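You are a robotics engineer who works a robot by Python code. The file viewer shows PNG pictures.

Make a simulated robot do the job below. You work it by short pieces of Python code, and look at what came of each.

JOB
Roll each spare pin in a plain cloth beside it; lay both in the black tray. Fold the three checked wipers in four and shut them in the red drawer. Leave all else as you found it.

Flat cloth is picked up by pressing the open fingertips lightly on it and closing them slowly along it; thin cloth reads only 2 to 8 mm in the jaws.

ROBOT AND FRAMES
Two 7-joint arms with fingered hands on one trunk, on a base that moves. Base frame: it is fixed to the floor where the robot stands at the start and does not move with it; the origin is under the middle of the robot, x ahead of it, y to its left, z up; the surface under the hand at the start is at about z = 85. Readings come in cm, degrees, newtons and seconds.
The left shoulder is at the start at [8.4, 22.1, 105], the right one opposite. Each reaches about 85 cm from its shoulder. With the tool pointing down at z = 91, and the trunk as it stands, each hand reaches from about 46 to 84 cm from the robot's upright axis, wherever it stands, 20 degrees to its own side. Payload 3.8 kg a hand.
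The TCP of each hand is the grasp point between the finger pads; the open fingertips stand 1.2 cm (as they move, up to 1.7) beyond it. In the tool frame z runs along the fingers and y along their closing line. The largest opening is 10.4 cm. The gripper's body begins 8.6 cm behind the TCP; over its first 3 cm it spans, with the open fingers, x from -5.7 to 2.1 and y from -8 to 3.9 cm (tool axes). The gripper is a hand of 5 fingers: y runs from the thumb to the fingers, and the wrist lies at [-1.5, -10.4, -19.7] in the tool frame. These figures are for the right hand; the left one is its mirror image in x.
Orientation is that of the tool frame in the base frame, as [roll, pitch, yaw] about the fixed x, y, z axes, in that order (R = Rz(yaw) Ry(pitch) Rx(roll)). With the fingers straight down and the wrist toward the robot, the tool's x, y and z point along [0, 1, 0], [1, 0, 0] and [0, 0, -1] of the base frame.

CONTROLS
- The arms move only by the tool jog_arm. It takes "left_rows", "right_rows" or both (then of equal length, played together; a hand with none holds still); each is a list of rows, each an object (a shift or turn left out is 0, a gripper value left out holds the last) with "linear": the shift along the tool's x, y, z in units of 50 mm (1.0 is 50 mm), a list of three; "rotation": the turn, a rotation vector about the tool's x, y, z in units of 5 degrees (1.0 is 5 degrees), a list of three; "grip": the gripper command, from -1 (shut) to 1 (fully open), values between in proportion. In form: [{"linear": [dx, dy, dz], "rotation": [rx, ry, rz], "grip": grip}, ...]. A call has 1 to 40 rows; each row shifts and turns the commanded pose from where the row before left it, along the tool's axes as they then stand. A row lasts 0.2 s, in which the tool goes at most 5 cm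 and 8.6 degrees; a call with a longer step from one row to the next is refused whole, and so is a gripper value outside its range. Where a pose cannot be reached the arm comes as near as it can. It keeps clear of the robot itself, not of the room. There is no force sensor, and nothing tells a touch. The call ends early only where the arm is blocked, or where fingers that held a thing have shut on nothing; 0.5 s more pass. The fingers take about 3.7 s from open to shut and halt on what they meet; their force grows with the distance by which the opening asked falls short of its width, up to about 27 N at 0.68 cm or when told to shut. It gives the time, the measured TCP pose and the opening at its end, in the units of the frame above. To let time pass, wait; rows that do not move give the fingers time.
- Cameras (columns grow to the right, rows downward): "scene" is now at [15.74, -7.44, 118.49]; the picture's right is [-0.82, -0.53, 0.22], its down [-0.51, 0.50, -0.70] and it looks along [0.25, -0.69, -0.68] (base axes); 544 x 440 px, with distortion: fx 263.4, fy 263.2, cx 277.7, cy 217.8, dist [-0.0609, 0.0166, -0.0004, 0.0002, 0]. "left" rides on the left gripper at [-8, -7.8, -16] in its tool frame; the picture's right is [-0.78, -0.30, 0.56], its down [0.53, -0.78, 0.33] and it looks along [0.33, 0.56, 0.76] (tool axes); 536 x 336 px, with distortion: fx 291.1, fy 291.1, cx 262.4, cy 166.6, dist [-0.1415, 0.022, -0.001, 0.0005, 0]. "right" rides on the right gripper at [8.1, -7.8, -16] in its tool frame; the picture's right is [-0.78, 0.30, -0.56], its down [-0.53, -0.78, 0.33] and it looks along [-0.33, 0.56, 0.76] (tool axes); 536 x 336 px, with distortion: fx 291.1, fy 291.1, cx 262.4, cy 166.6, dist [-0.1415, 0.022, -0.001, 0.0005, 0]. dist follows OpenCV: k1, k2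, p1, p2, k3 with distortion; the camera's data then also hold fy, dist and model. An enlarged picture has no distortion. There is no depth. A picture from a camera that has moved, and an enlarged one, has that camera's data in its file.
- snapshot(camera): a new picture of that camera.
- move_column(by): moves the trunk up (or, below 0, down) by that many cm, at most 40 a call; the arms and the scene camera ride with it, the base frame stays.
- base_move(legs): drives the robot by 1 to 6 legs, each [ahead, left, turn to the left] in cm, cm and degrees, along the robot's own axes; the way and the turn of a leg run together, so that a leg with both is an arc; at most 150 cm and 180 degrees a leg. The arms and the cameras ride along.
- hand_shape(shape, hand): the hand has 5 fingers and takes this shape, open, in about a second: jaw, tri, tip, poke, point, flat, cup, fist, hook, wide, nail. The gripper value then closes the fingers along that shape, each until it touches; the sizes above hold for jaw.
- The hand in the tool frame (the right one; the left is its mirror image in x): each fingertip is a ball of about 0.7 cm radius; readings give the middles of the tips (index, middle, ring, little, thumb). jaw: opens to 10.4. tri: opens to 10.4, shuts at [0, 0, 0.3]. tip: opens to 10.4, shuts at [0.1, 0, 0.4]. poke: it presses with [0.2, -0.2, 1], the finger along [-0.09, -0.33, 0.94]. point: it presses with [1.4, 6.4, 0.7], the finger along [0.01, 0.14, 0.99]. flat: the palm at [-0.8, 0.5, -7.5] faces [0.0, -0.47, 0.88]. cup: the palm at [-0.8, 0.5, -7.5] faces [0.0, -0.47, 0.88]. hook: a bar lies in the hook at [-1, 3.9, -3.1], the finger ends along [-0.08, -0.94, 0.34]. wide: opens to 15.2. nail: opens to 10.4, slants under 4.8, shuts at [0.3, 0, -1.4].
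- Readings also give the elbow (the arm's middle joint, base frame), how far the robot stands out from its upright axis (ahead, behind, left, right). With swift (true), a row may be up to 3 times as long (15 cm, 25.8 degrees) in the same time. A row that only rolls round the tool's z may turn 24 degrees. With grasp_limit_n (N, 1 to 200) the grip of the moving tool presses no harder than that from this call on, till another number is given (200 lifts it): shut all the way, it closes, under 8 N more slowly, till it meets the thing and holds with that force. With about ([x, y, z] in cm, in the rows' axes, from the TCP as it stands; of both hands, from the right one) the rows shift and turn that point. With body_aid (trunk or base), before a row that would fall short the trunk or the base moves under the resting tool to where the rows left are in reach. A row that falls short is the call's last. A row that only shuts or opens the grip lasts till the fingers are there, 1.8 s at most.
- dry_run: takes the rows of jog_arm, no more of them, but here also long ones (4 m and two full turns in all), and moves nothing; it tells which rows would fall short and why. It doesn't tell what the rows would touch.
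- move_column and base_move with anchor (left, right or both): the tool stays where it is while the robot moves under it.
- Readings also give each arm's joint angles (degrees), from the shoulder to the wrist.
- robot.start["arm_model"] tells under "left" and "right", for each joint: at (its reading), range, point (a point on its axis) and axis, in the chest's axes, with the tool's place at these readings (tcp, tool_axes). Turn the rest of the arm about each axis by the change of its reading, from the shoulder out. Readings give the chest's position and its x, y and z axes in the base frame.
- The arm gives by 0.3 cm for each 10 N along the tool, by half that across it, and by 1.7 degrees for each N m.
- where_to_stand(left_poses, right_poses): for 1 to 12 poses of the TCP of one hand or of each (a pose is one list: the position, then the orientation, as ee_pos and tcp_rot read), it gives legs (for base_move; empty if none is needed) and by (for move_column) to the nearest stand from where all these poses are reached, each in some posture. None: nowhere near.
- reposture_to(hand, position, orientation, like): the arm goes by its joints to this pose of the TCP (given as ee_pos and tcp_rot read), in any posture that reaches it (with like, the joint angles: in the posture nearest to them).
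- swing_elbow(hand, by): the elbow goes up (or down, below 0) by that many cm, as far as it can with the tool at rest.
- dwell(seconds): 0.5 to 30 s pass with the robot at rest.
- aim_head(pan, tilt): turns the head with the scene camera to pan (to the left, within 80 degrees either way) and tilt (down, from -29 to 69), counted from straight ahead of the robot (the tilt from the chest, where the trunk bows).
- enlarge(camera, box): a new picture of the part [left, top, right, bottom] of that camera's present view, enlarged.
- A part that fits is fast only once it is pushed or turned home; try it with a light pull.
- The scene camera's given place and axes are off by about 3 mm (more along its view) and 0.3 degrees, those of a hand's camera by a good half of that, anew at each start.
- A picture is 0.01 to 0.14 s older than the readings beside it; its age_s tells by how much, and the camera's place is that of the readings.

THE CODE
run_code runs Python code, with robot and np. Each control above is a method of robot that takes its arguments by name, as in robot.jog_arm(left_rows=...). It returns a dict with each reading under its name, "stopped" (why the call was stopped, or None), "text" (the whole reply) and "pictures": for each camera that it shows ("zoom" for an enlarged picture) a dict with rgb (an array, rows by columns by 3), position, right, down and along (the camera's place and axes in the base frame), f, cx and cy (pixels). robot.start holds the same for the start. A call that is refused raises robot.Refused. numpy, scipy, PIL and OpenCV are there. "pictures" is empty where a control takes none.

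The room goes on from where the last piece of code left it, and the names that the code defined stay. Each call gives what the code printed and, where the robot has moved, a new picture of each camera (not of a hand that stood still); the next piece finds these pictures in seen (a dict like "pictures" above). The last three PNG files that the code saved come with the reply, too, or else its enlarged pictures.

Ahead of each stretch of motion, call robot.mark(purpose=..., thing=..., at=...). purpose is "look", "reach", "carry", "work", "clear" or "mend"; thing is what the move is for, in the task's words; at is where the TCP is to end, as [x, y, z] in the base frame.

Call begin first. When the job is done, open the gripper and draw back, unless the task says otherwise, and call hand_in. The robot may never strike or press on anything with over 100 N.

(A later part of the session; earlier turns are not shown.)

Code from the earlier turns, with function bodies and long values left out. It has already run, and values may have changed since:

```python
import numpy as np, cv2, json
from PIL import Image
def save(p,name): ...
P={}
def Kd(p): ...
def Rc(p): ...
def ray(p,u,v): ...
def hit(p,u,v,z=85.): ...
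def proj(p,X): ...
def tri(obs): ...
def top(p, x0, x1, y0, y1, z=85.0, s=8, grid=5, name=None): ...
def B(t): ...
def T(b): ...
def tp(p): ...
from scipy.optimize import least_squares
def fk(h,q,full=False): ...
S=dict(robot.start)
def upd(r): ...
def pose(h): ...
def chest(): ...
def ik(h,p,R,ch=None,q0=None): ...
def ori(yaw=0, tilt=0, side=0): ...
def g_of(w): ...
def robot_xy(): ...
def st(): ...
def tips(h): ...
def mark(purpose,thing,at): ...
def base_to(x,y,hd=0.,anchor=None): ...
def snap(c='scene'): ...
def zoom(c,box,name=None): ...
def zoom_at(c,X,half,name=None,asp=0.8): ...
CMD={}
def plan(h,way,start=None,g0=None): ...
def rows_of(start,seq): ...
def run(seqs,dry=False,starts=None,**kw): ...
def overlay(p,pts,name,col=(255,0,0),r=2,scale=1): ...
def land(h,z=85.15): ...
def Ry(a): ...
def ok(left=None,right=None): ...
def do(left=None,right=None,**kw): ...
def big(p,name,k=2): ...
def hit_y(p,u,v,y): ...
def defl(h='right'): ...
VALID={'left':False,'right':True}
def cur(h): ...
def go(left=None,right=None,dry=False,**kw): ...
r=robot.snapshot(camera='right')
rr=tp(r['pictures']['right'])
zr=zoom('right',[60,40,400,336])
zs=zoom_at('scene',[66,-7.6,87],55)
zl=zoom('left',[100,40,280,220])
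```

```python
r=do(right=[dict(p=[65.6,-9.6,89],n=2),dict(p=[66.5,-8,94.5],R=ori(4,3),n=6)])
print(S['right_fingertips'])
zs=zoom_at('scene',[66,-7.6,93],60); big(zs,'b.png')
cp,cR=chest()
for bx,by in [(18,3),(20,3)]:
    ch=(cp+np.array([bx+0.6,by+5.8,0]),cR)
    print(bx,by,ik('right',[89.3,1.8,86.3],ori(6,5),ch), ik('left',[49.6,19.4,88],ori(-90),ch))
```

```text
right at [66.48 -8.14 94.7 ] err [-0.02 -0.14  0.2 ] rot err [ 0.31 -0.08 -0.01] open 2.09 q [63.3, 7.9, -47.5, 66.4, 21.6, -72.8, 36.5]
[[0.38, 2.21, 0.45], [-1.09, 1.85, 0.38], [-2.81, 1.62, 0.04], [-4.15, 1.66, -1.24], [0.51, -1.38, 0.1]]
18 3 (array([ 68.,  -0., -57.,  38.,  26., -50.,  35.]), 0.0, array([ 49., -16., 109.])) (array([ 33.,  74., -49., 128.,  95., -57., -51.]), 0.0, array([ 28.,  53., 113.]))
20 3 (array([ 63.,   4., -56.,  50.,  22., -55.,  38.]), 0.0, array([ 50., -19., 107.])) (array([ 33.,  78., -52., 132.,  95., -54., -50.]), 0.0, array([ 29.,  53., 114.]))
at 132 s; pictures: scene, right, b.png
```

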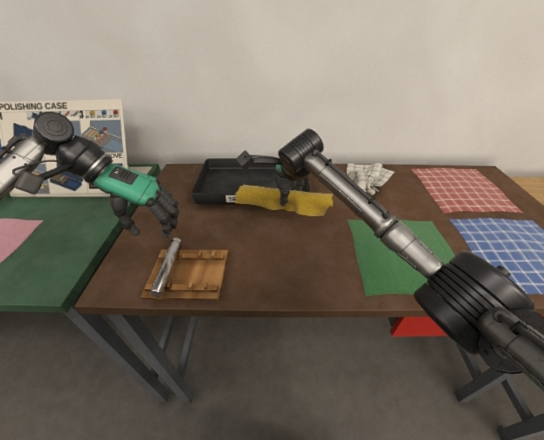

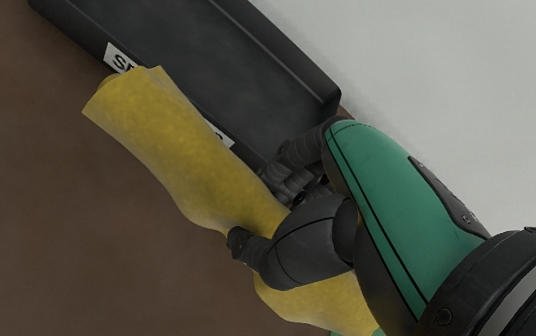

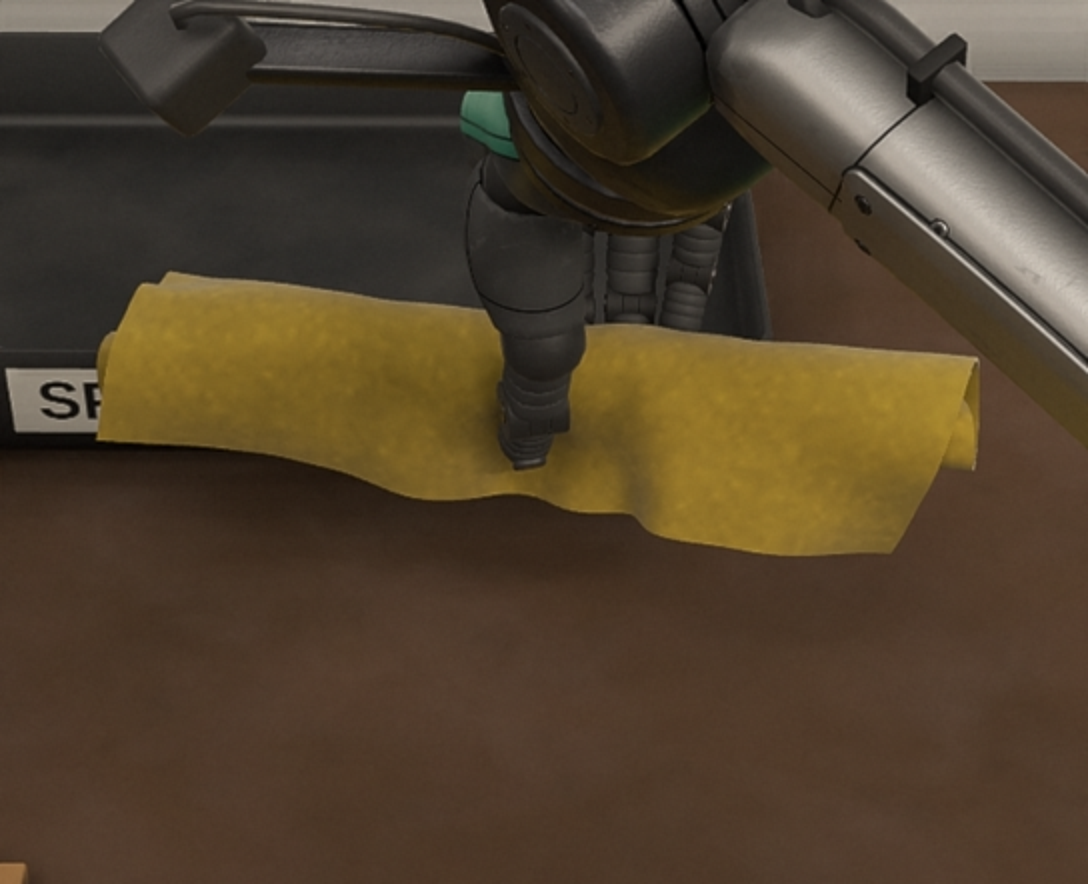

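```python
s=P['s2']
for nm,(u,v) in dict(frontL=(190,401),greenleg=(166,399),backL=(196,372),frontR=(452,392),).items(): print(nm,hit(s,u,v,0))
l=snap('left'); big(l,'a.png')
for (u,v) in [(421,90),(424,115),(495,203),(530,220),(440,70)]: print([hit(l,u,v,z) for z in (10,20)])
print(S['stands out'])
r=P['r2']; print('R legs',hit(P['z_dr'],262,435,0))
```

```text
frontL [44.19 33.11  0.  ]
greenleg [44.69 44.04  0.  ]
backL [56.25 33.15  0.  ]
frontR [ 47.52 -84.88   0.  ]
[array([ 14.2 , -37.09,  10.  ]), array([ 16.81, -30.94,  20.  ])]
[array([ 19.5 , -27.33,  10.  ]), array([ 21.6 , -22.11,  20.  ])]
[array([19.38, 11.92, 10.  ]), array([21.49, 13.39, 20.  ])]
[array([14.18, 21.26, 10.  ]), array([16.79, 21.84, 20.  ])]
[array([  3.74, -39.78,  10.  ]), array([  7.34, -33.38,  20.  ])]
[72.0, 35.0, 51.0, 33.0]
R legs [ 43.55 -85.9    0.  ]
at 133 s; pictures: a.png
```

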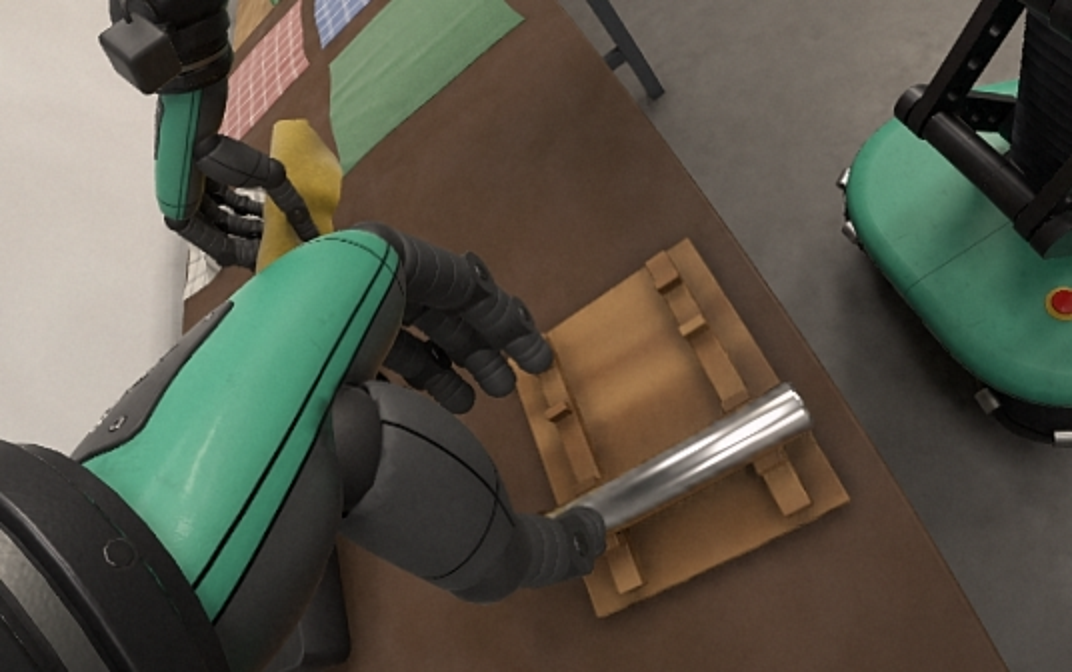

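```python
t0=S['t']; r=base_to(19,1.5); VALID['left']=VALID['right']=False; st(); print(S['t']-t0)
zs=zoom_at('scene',[86,2,88],100); big(zs,'b.png')
top(zs,70,104,-22,26,z=89.3,s=16,grid=2,name='a.png')
top(snap('right'),70,104,-22,26,z=89.3,s=16,grid=2,name='c.png')
```

```text
t 140.2 stop None base [19.14  1.76  0.09] chest [ 18.89   1.5  120.83]
left [69.53 26.65 98.86] y [-0.   -1.    0.01] z [ 0.   -0.01 -1.  ] open 4.9 q [58.7, 50.9, -40.1, 83.8, 99.9, -91.8, -65.3]
right [86.26 -0.94 94.58] y [1.   0.06 0.05] z [ 0.05  0.01 -1.  ] open 2.05 q [63.5, 7.7, -47.6, 66.0, 21.5, -72.9, 36.5]
8.099999999999994
at 141 s; pictures: scene, right, left, b.png, a.png, c.png
```

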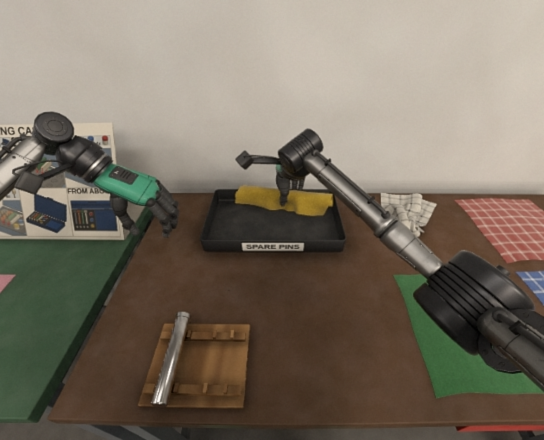

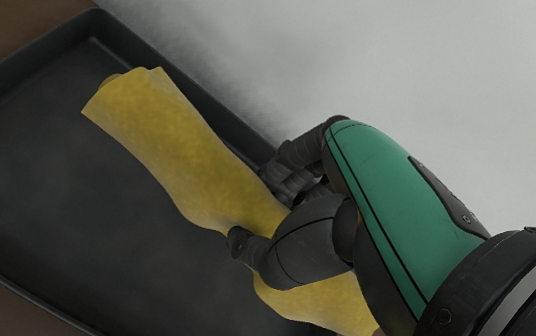

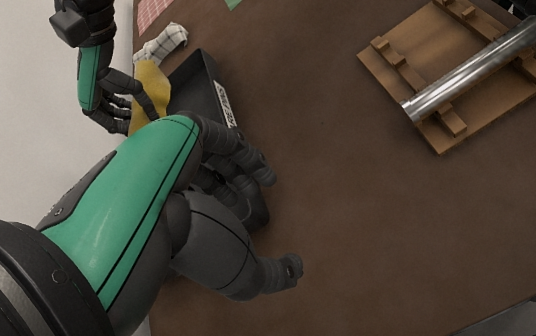

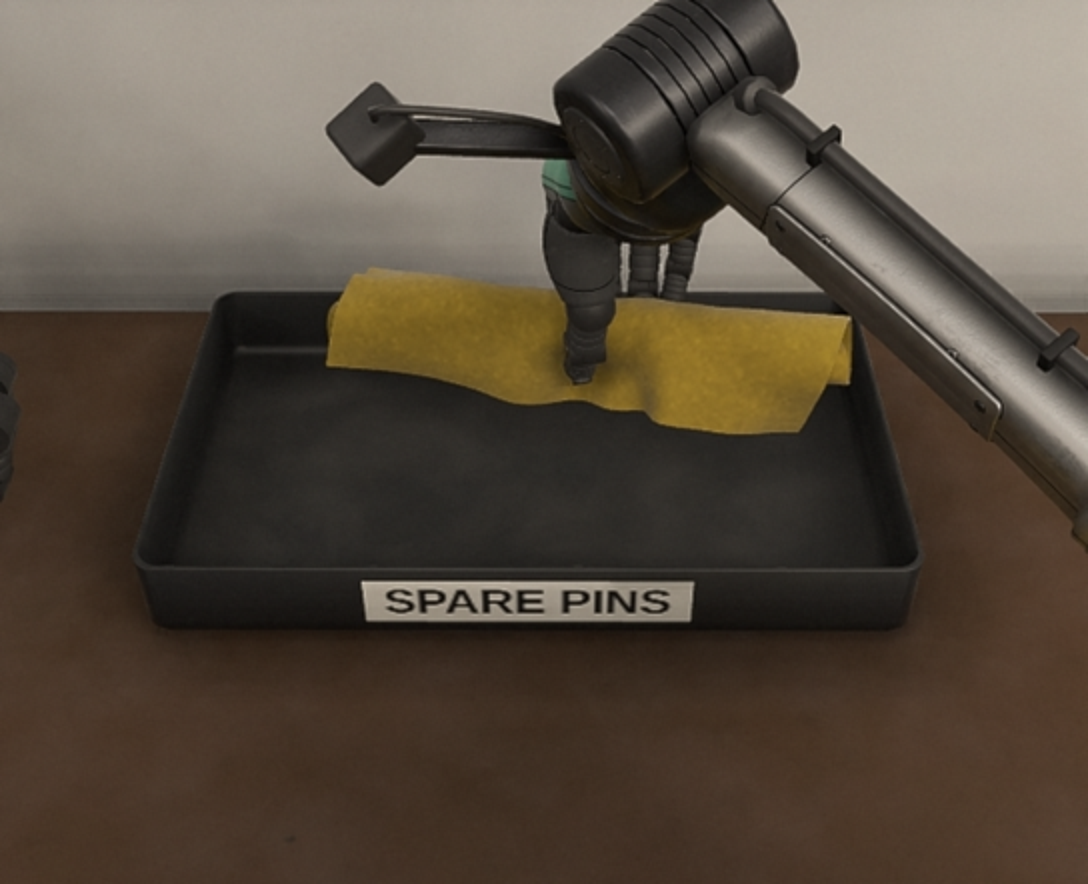

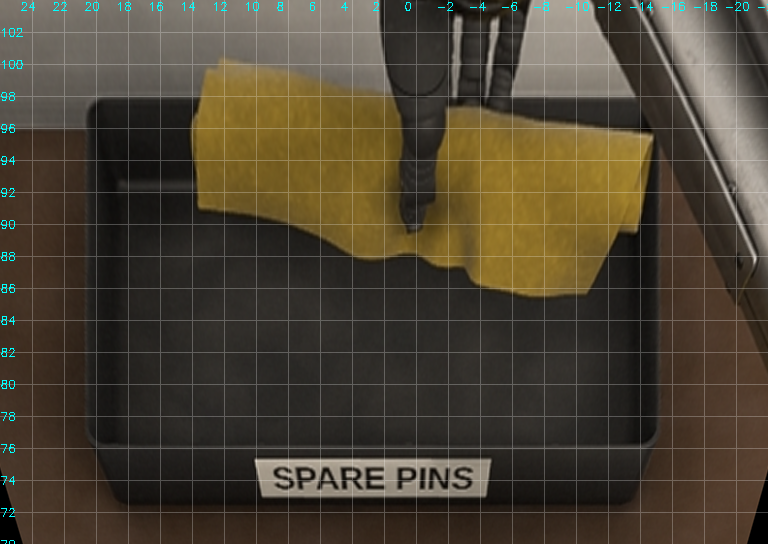

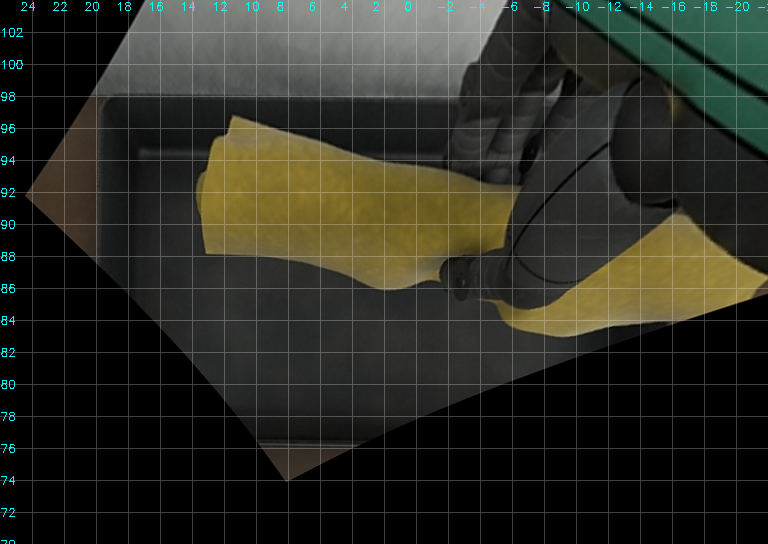

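```python
mark('carry','yellow roll',[90,1.8,86.5])
r=do(right=[dict(p=[92.6,1.8,91],R=ori(10,9),n=4),dict(p=[90.8,1.8,88],R=ori(10,6),n=4),dict(p=[89.8,1.8,86.9],R=ori(10,4),n=2),dict(p=[89.6,1.8,86.35],n=2)])
print(tips('right'))
zs=zoom_at('scene',[86,2,88],85); big(zs,'b.png')
```

```text
right at [89.42  1.75 86.57] err [-0.18 -0.05  0.22] rot err [-0.08 -0.12 -0.01] open 2.05 q [67.9, -0.7, -57.2, 39.4, 28.8, -50.7, 30.5]
[[91.49  2.63 86.35]
 [91.45  1.   86.33]
 [91.5  -0.73 86.65]
 [91.68 -2.06 87.93]
 [87.98  2.02 86.37]]
at 143 s; pictures: scene, right, b.png
```

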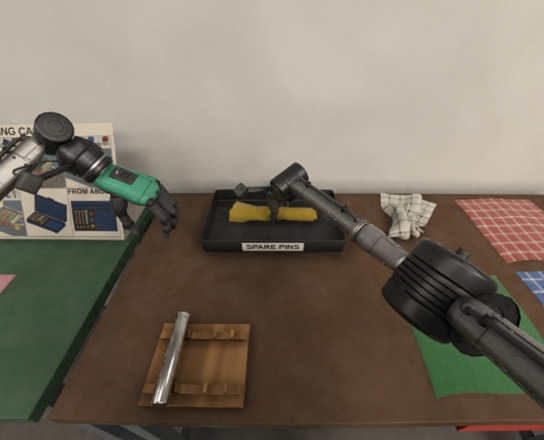

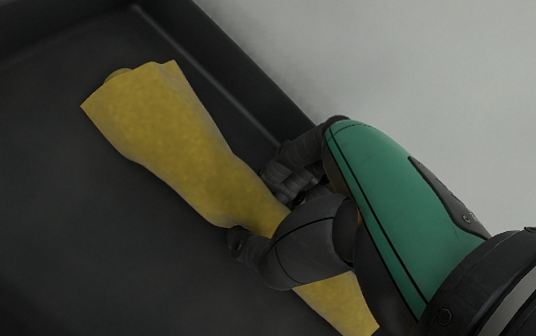

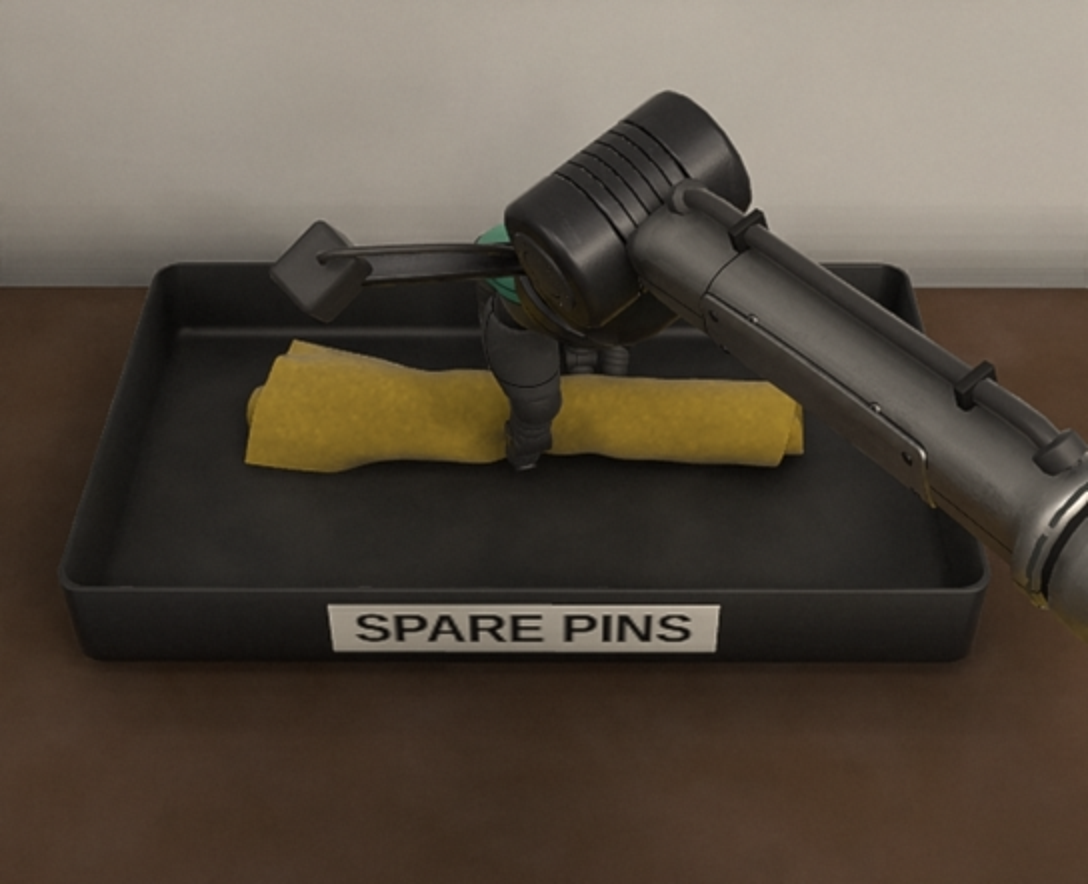

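```python
zp=zoom_at('scene',[50,17,88],70); overlay(zp,[[x,19.4,88.1] for x in (42.1,45,50,57)],'c.png')
mark('clear','yellow roll',[89.6,1.8,95])
r=do(right=[dict(p=[89.6,1.8,86.2],w=2.2,n=1),dict(w=4.2,n=7),dict(w=5.2,p=[89.6,1.8,87.2],n=2),dict(p=[89.3,1.8,94],n=3)])
mark('reach','spare pin',[49.6,19.5,88])
Rr=[dict(p=[78,-10,100],R=ori(15,6),n=5),dict(p=[63,-22,100],R=ori(25,4),n=6)]
L=[dict(p=[55,21,97],R=ori(-90),n=5),dict(p=[49.6,19.5,93],n=3)]
r=do(L,Rr)
zs=zoom_at('scene',[86,2,88],85); big(zs,'b.png')
overlay(snap('left'),list(tips('left'))+[[x,19.4,88.1] for x in (42.1,45,50,57)],'a.png',scale=2)
```

```text
right at [89.11  1.72 94.16] err [-0.19 -0.08  0.16] rot err [-0.08 -0.12  0.09] open 5.22 q [71.0, 3.0, -54.4, 50.5, 30.0, -61.8, 30.6]
left at [49.62 19.52 92.99] err [ 0.02  0.02 -0.01] rot err [-0.2   0.   -0.11] open 4.9 q [26.5, 81.4, -35.3, 133.0, 103.3, -60.0, -51.3]
right at [ 62.81 -22.11 100.02] err [-0.19 -0.11  0.02] rot err [-0.15 -0.4  -0.11] open 5.22 q [33.5, 83.5, -30.2, 131.8, 68.4, -54.5, 25.0]
at 150 s; pictures: scene, right, left, c.png, b.png, a.png
```

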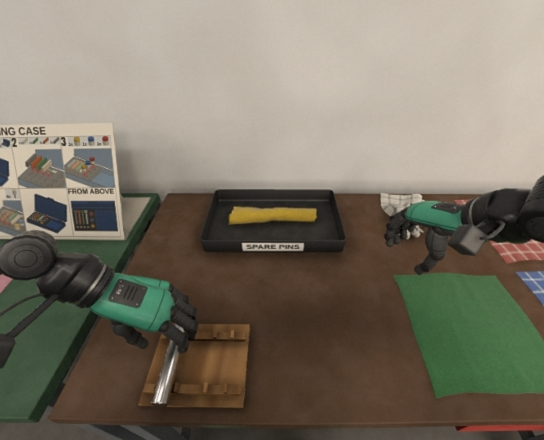

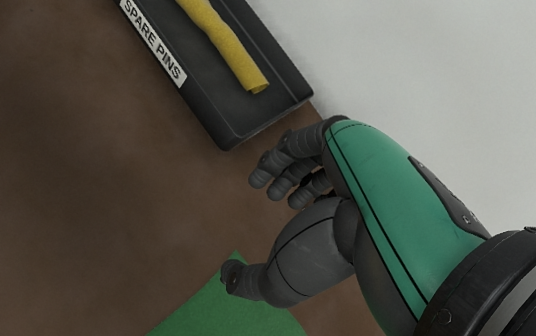

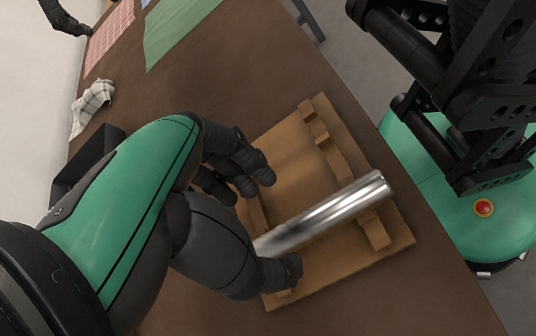

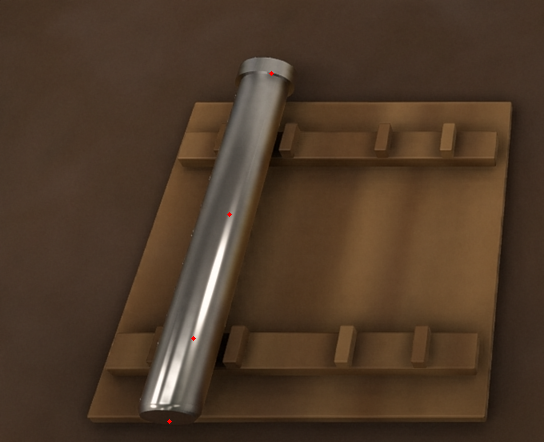

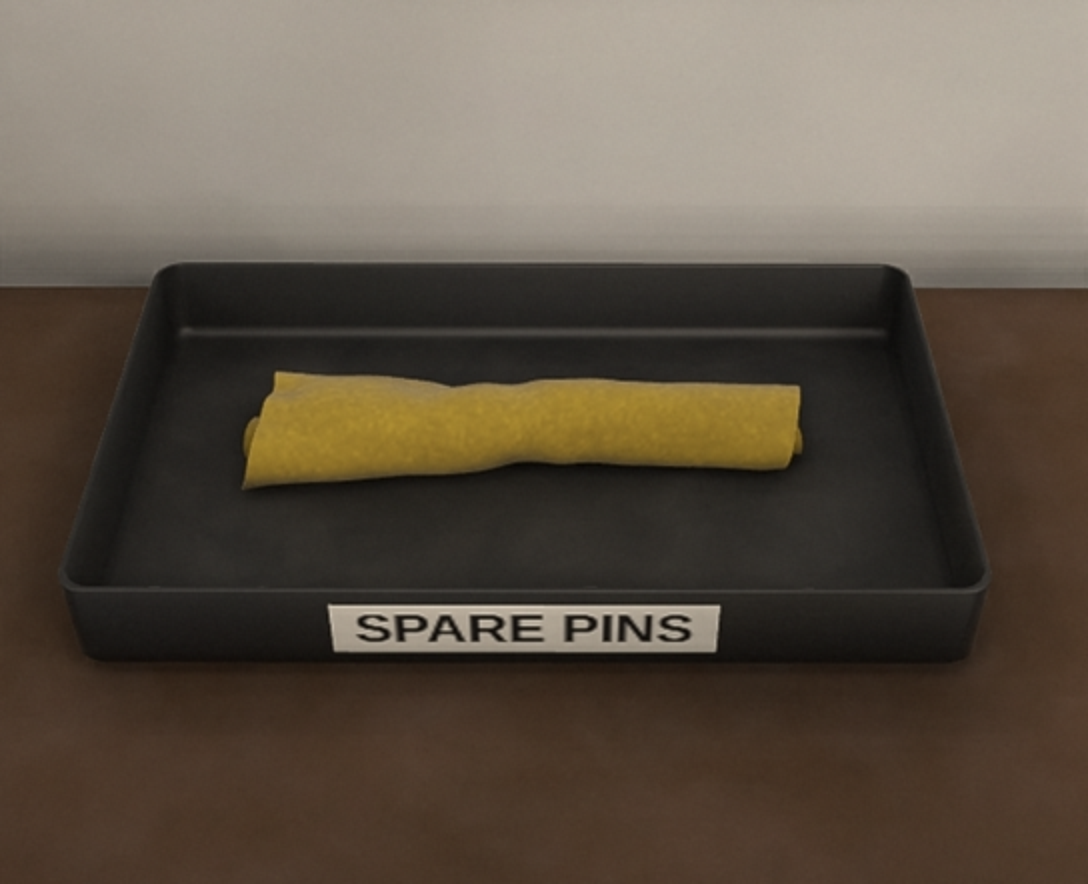

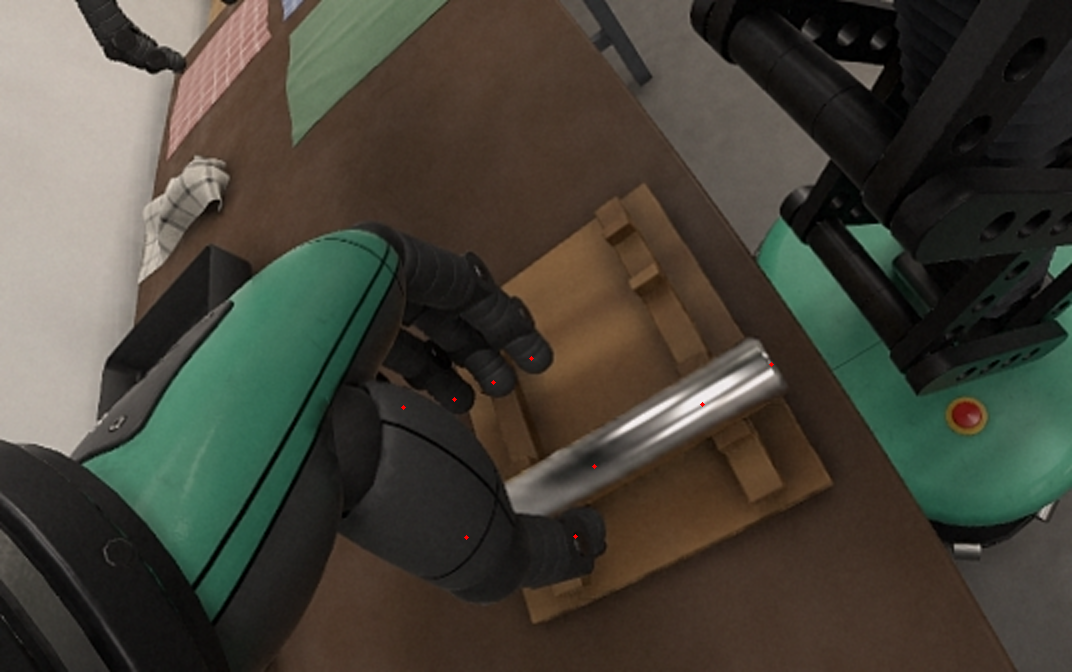

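```python
l=snap('left')
def sym(p,a,b,yc):
    ra,rb=ray(p,*a),ray(p,*b); o=p['position']
    f=lambda v: np.r_[proj(p,np.array([v[0],yc-v[2],v[1]]))-a,proj(p,np.array([v[0],yc+v[2],v[1]]))-b]
    s=least_squares(f,[30,70,10]); return s.x,s.fun
print(sym(l,(357,6),(466,110),1.7), sym(l,(399,103),(455,187),1.7))
P['white_near']=zoom_at('scene',[91,-38,87],40)
r=do(left=[dict(p=[49.7,19.55,87.9],R=ori(-90),v=2.5),dict(w=2.8,n=1),dict(w=1.2,n=1)])
mark('carry','spare pin',[52.5,-37.6,86.4])
r=do(left=[dict(p=[49.7,19.55,89.5],n=2),dict(p=[52,18,94],R=ori(-80),n=2),dict(p=[68,2,95],R=ori(-25),n=8)])
print(S['left_fingertips'])
```

```text
(array([31.29, 77.93, 11.79]), array([ 0.12, -0.13, -0.09,  0.08])) (array([32.07, 49.55, 10.95]), array([-3.27,  2.7 ,  2.83, -2.11]))
left at [49.63 19.49 87.85] err [-0.07 -0.06 -0.05] rot err [-0.2   0.   -0.31] open 2.27 q [22.5, 77.5, -39.5, 129.1, 97.0, -56.6, -54.7]
left at [68.02  2.04 95.  ] err [0.02 0.04 0.  ] rot err [ 0.09 -0.04  0.19] open 2.12 q [52.6, 26.8, -54.3, 110.6, 34.4, -83.3, 36.7]
[[-0.7, 1.85, 0.41], [1.08, 1.89, 0.42], [2.71, 1.92, -0.04], [4.16, 1.71, -1.17], [-0.09, -1.36, 0.19]]
at 156 s; pictures: scene, left, 286_zoom.png
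```

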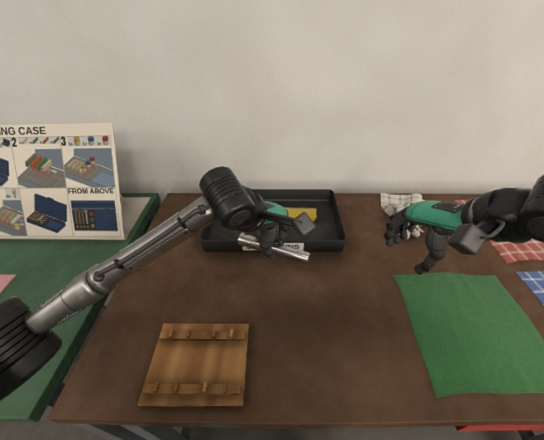

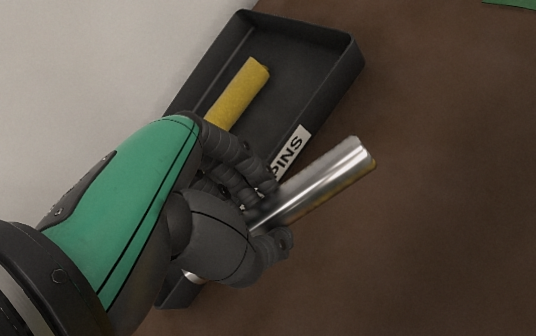

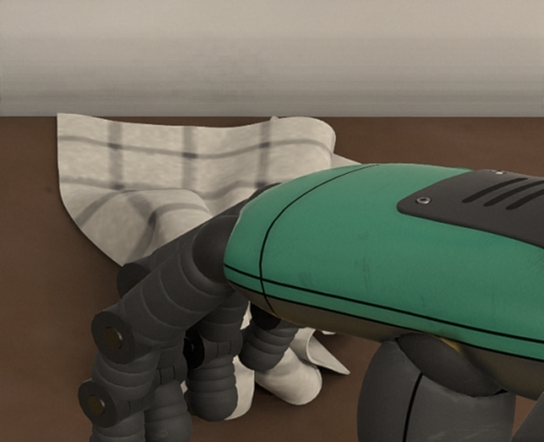

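```python
mark('carry','spare pin',[54.2,-37.6,86.3])
t0=S['t']; r=base_to(2,-36.5); VALID['left']=VALID['right']=False; st(); print(S['t']-t0)
s=snap(); P['s3']=s
top(s,36,104,-95,-15,s=12,grid=5,name='a.png')
top(snap('left'),36,76,-60,-15,s=16,grid=2,name='b.png')
```

```text
t 159.1 stop None base [  2.45 -37.81   0.99] chest [  1.87 -37.84 120.83]
left [ 51.18 -36.72  94.92] y [ 0.91 -0.41 -0.  ] z [ 0.  0. -1.] open 2.12 q [52.5, 26.9, -54.3, 110.7, 34.4, -83.2, 36.7]
right [ 46.24 -60.89 100.01] y [0.9  0.43 0.07] z [ 0.07  0.03 -1.  ] open 5.22 q [33.6, 83.5, -30.2, 131.8, 68.5, -54.6, 25.0]
3.5
at 159 s; pictures: scene, right, left, a.png, b.png
```

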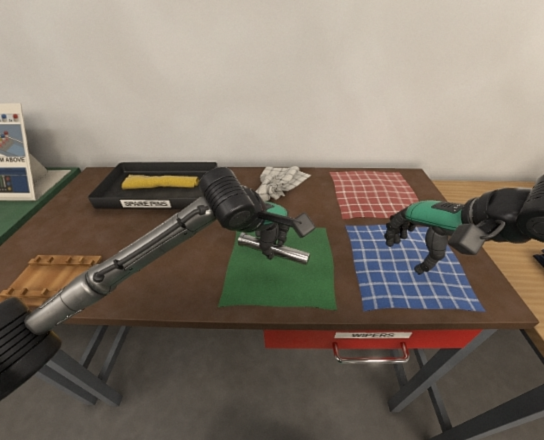

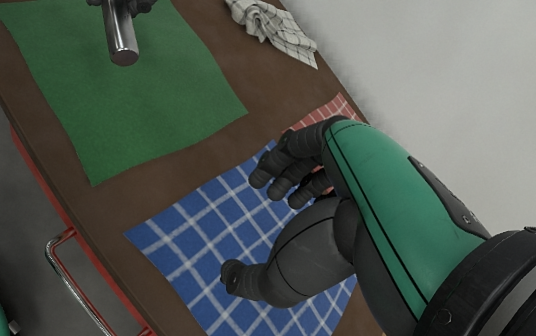

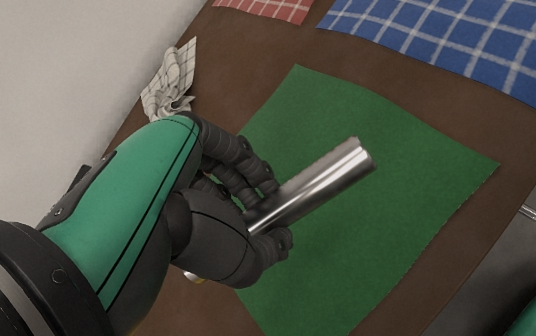

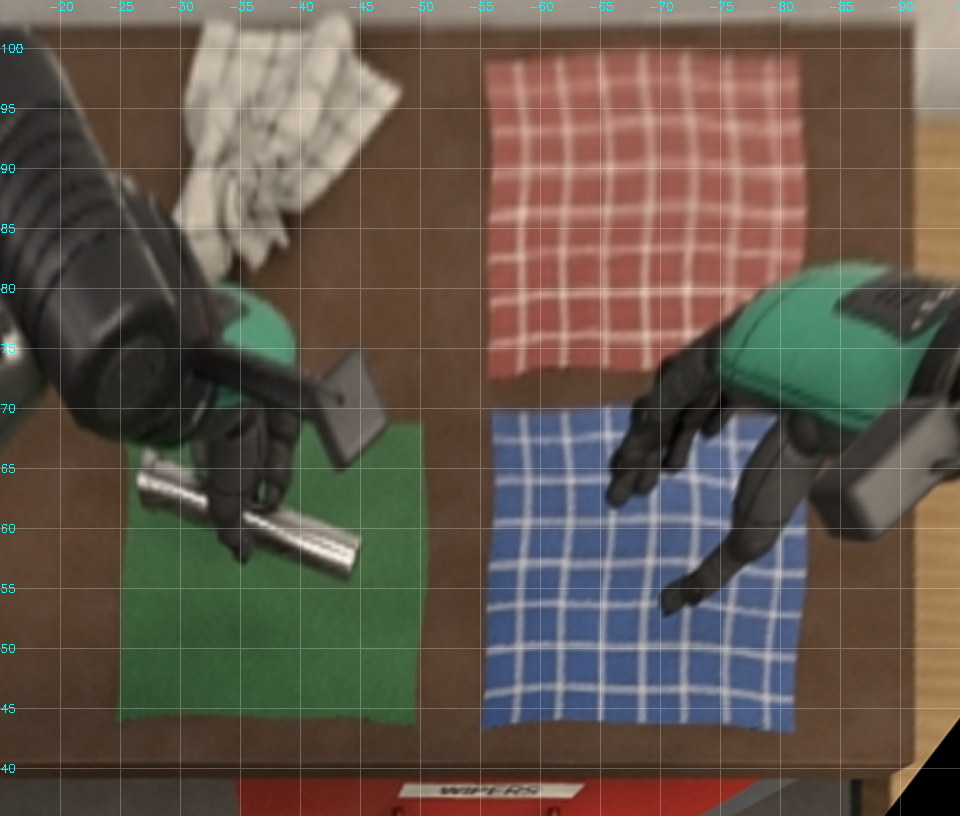

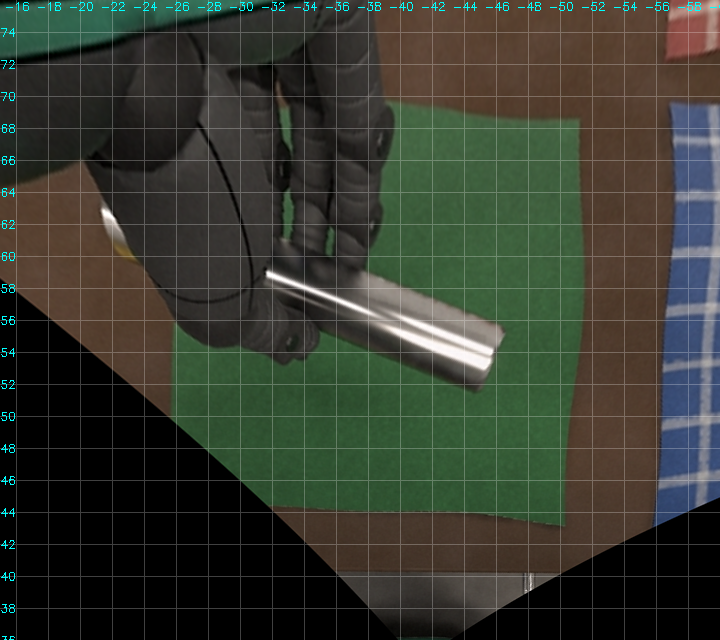

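```python
r=do(left=[dict(p=[54.2,-38.1,89],R=ori(-1),n=4),dict(p=[54.2,-38.1,87],n=2),dict(p=[54.2,-38.1,86.15],n=2)])
print(tips('left'))
mark('clear','spare pin',[54.2,-38.1,90])
r=do(left=[dict(w=2.8,n=3),dict(w=3.8,n=1)])
mark('reach','green cloth',[46.8,-27.6,86.3])
L=[dict(p=[54.2,-38.1,90.5],n=2),dict(p=[48,-29,91],R=ori(-22,5),w=2.8,n=4),dict(p=[46.8,-27.6,88.3],R=ori(-25,6),n=3)]
Rr=[dict(p=[46.2,-57,97],R=ori(25,6),w=4,n=4),dict(p=[46.2,-49.5,91],w=2.8,n=3),dict(p=[46.2,-48.1,88.3],n=2)]
r=do(L,Rr)
def view_land(h,name,half=90):
    p=snap(h); t=tips(h); c=t[[0,4]].mean(0); c[2]=85.1
    im=top(p,c[0]-7,c[0]+7,c[1]-9,c[1]+9,z=85.1,s=40,grid=1)
    for i in (0,1,2,4):
        cv2.circle(im,(int((c[1]+9-t[i,1])*40),int((c[0]+7-t[i,0])*40)),12,(255,0,0) if i==4 else (255,0,255),2)
    Image.fromarray(im).save(name)
view_land('left','a.png'); view_land('right','b.png')
```

```text
left at [ 54.15 -38.15  86.31] err [-0.05 -0.05  0.16] rot err [ 0.    0.   -0.21] open 2.12 q [47.6, 17.2, -59.9, 96.3, 14.3, -83.4, 57.5]
[[ 55.99 -38.89  85.9 ]
 [ 56.06 -37.11  85.89]
 [ 56.13 -35.48  86.35]
 [ 55.95 -34.03  87.48]
 [ 52.68 -38.25  86.08]]
left at [ 54.15 -38.15  86.25] err [-0.05 -0.05  0.1 ] rot err [ 0.    0.   -0.21] open 3.74 q [47.6, 17.1, -59.9, 96.1, 14.4, -83.2, 57.4]
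left at [ 46.69 -27.58  88.34] err [-0.11  0.02  0.04] rot err [-0.08 -0.18  0.09] open 2.81 q [35.5, 51.4, -52.5, 125.3, 29.6, -61.9, 38.8]
right at [ 46.14 -48.13  88.26] err [-0.06 -0.03 -0.04] rot err [-0.22  0.23 -0.01] open 2.84 q [30.4, 51.9, -47.7, 127.3, 28.7, -63.7, 38.1]
at 165 s; pictures: scene, right, left, a.png, b.png
```

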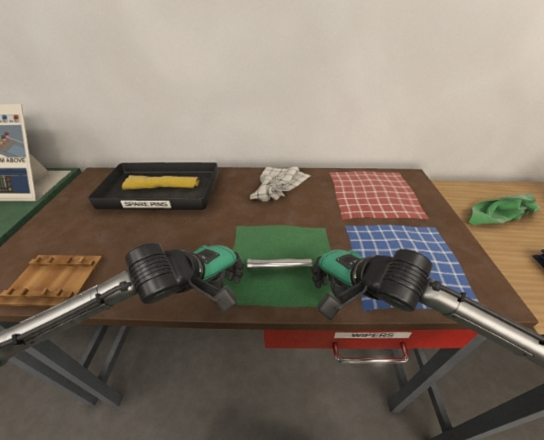

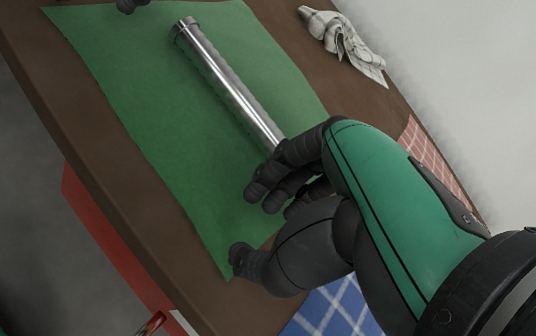

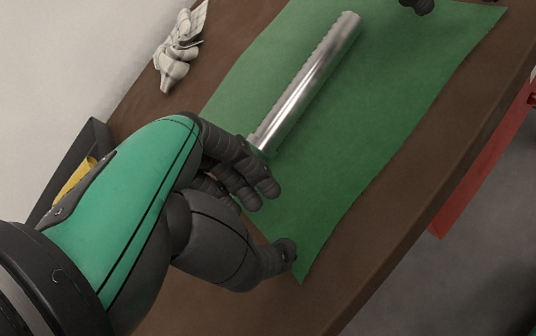

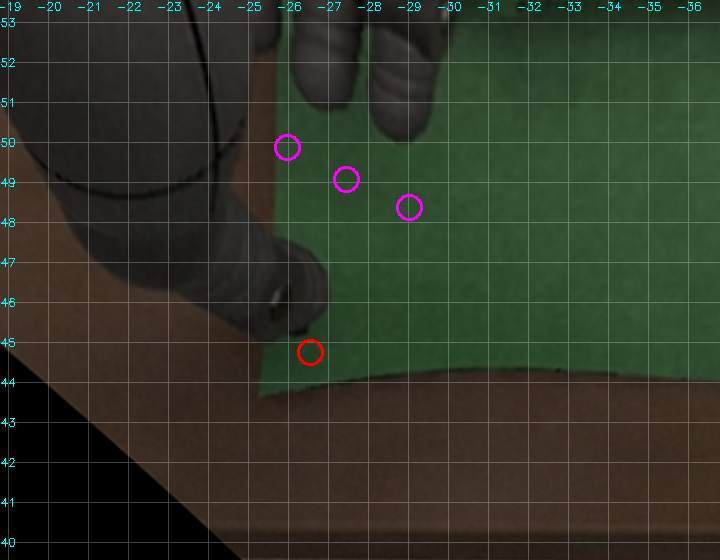

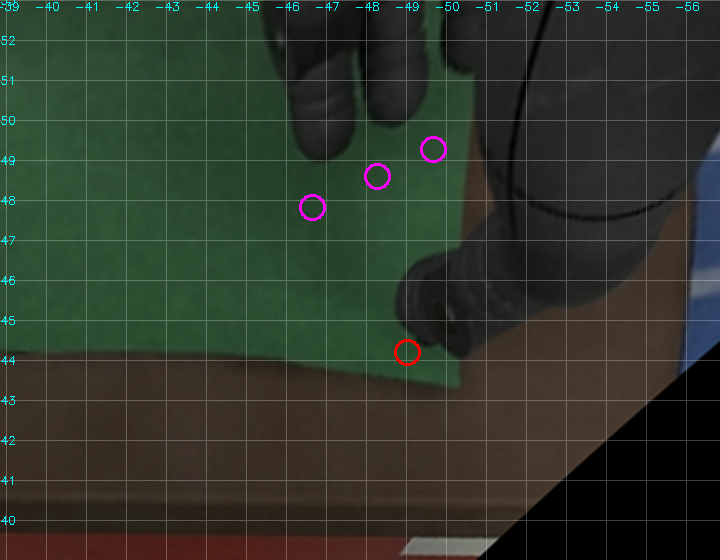

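```python
def pinch(targets,z0=86.1,z1=85.92,adv=1.25,report=True):
    # targets: {hand:(x,y,R)}; fingers stay, thumb sweeps toward them
    way={h:[dict(p=[x,y,z0+0.7],R=R,n=2),dict(p=[x,y,z0],n=2)] for h,(x,y,R) in targets.items()}
    do(way.get('left'),way.get('right'))
    if report:
        for h in targets: print(h,'tip z',tips(h)[:,2])
    way={}
    for h,(x,y,R) in targets.items():
        d=R[:2,1]/np.linalg.norm(R[:2,1])*adv
        way[h]=[dict(p=[x+d[0],y+d[1],z1],w=0,n=7),dict(n=2)]
    do(way.get('left'),way.get('right'))
    for h in targets: print(h,S[h+'_fingertips'])
mark('work','green cloth',[47.9,-28.1,85.9])
pinch({'left':(46.8,-27.6,ori(-25,6)),'right':(46.3,-48.1,ori(25,6))})
big(zoom('left',[170,130,350,300]),'a.png'); big(zoom('right',[170,130,350,300]),'b.png')
```

```text
left at [ 46.66 -27.55  86.38] err [-0.14  0.05  0.28] rot err [-0.04 -0.31  0.09] open 2.81 q [33.7, 50.8, -53.4, 123.2, 27.3, -59.4, 38.7]
right at [ 46.24 -48.11  86.39] err [-0.06 -0.01  0.29] rot err [-0.18  0.14 -0.01] open 2.92 q [28.8, 51.2, -48.6, 125.0, 26.5, -61.0, 37.9]
left tip z [86.19 86.29 86.53 87.84 85.84]
right tip z [86.22 86.17 86.65 87.84 85.97]
left at [ 47.84 -28.09  85.98] err [-0.09  0.04  0.06] rot err [ 0.01 -0.22  0.09] open 0.14 q [34.8, 48.6, -53.8, 120.5, 27.4, -59.3, 37.7]
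right at [ 47.43 -47.65  86.09] err [-0.   -0.08  0.17] rot err [-0.18  0.14 -0.11] open 0.43 q [30.1, 49.0, -49.1, 122.5, 26.5, -61.1, 36.9]
left [[-0.51, -0.14, -0.01], [1.08, 0.59, 0.17], [2.86, 0.32, 0.01], [4.32, 0.44, -1.13], [0.13, 1.08, -0.5]]
right [[0.24, 1.26, 0.4], [-1.12, 0.65, 0.18], [-2.81, 0.45, 0.08], [-4.23, 0.56, -1.11], [0.11, 0.19, -0.25]]
at 169 s; pictures: scene, right, left, a.png, b.png
```

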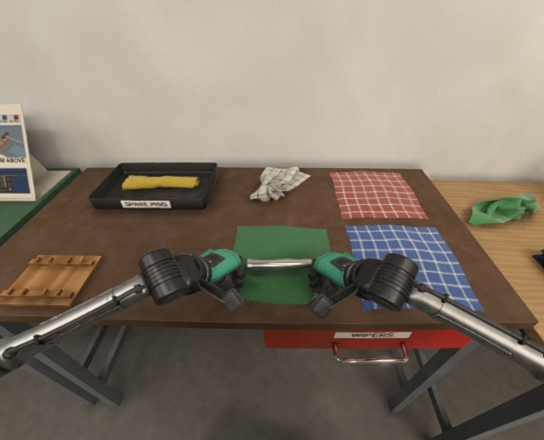

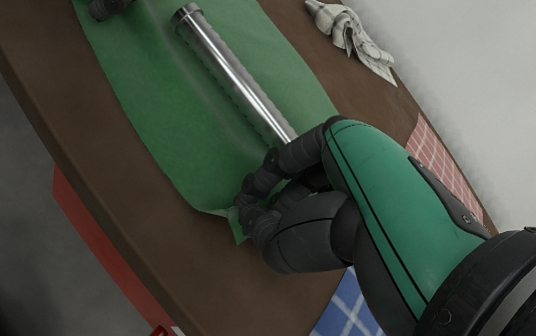

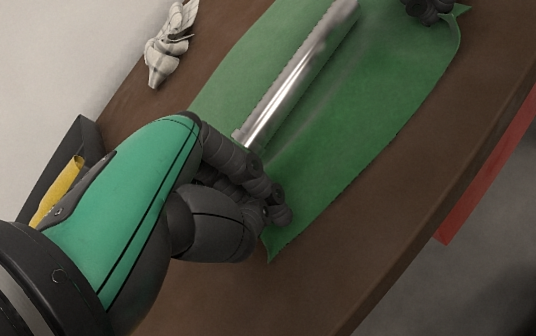

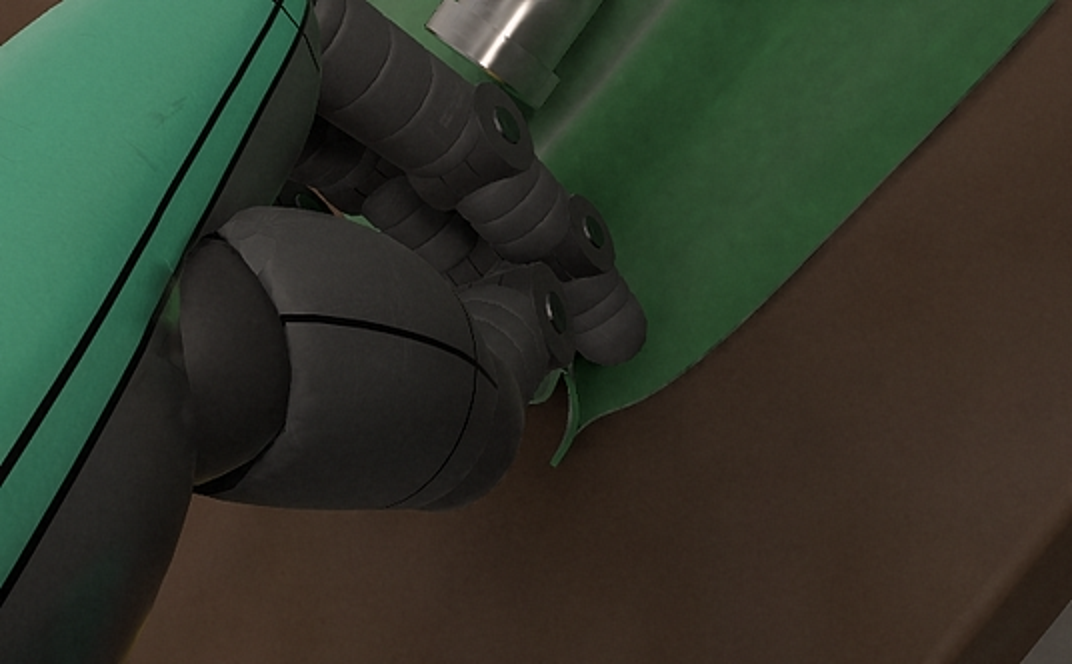

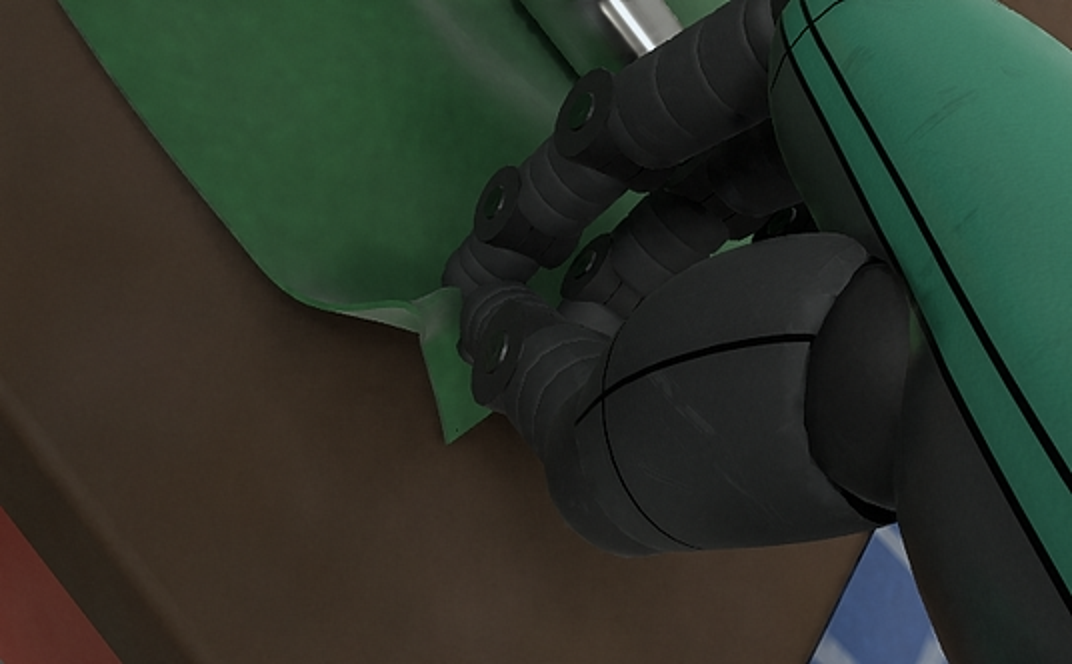

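```python
mark('work','green cloth',[58.3,-28,87.6])
arc=[(48.2,87.8,6),(49.5,89.7,4),(51.6,91.0,2),(54,91.3,0)]
L=[dict(p=[x+0.2,-28.1,z],R=ori(-25,a),n=2) for x,z,a in arc]
Rr=[dict(p=[x-0.1,-47.65,z],R=ori(25,a),n=2) for x,z,a in arc]
r=do(L,Rr)
big(zoom('left',[170,0,520,300]),'a.png'); big(zoom('right',[20,0,370,300]),'b.png'); big(zoom_at('scene',[54,-37.5,88],70),'c.png')
```

```text
STOPPED stopped in row 6 (left hand): the held thing left the tool; the commanded pose is now the measured one
left at [ 51.01 -28.08  90.56] err [-3.19  0.02 -0.74] rot err [-1.31 -2.59  0.09] open 0.0 q [43.7, 44.5, -51.6, 116.2, 37.8, -67.8, 32.2]
right at [ 50.76 -47.7   90.5 ] err [-3.14 -0.05 -0.8 ] rot err [ 1.14 -2.22 -0.11] open 0.0 q [39.5, 45.0, -47.0, 117.9, 37.0, -69.5, 31.4]
at 171 s; pictures: scene, right, left, a.png, b.png, c.png
```

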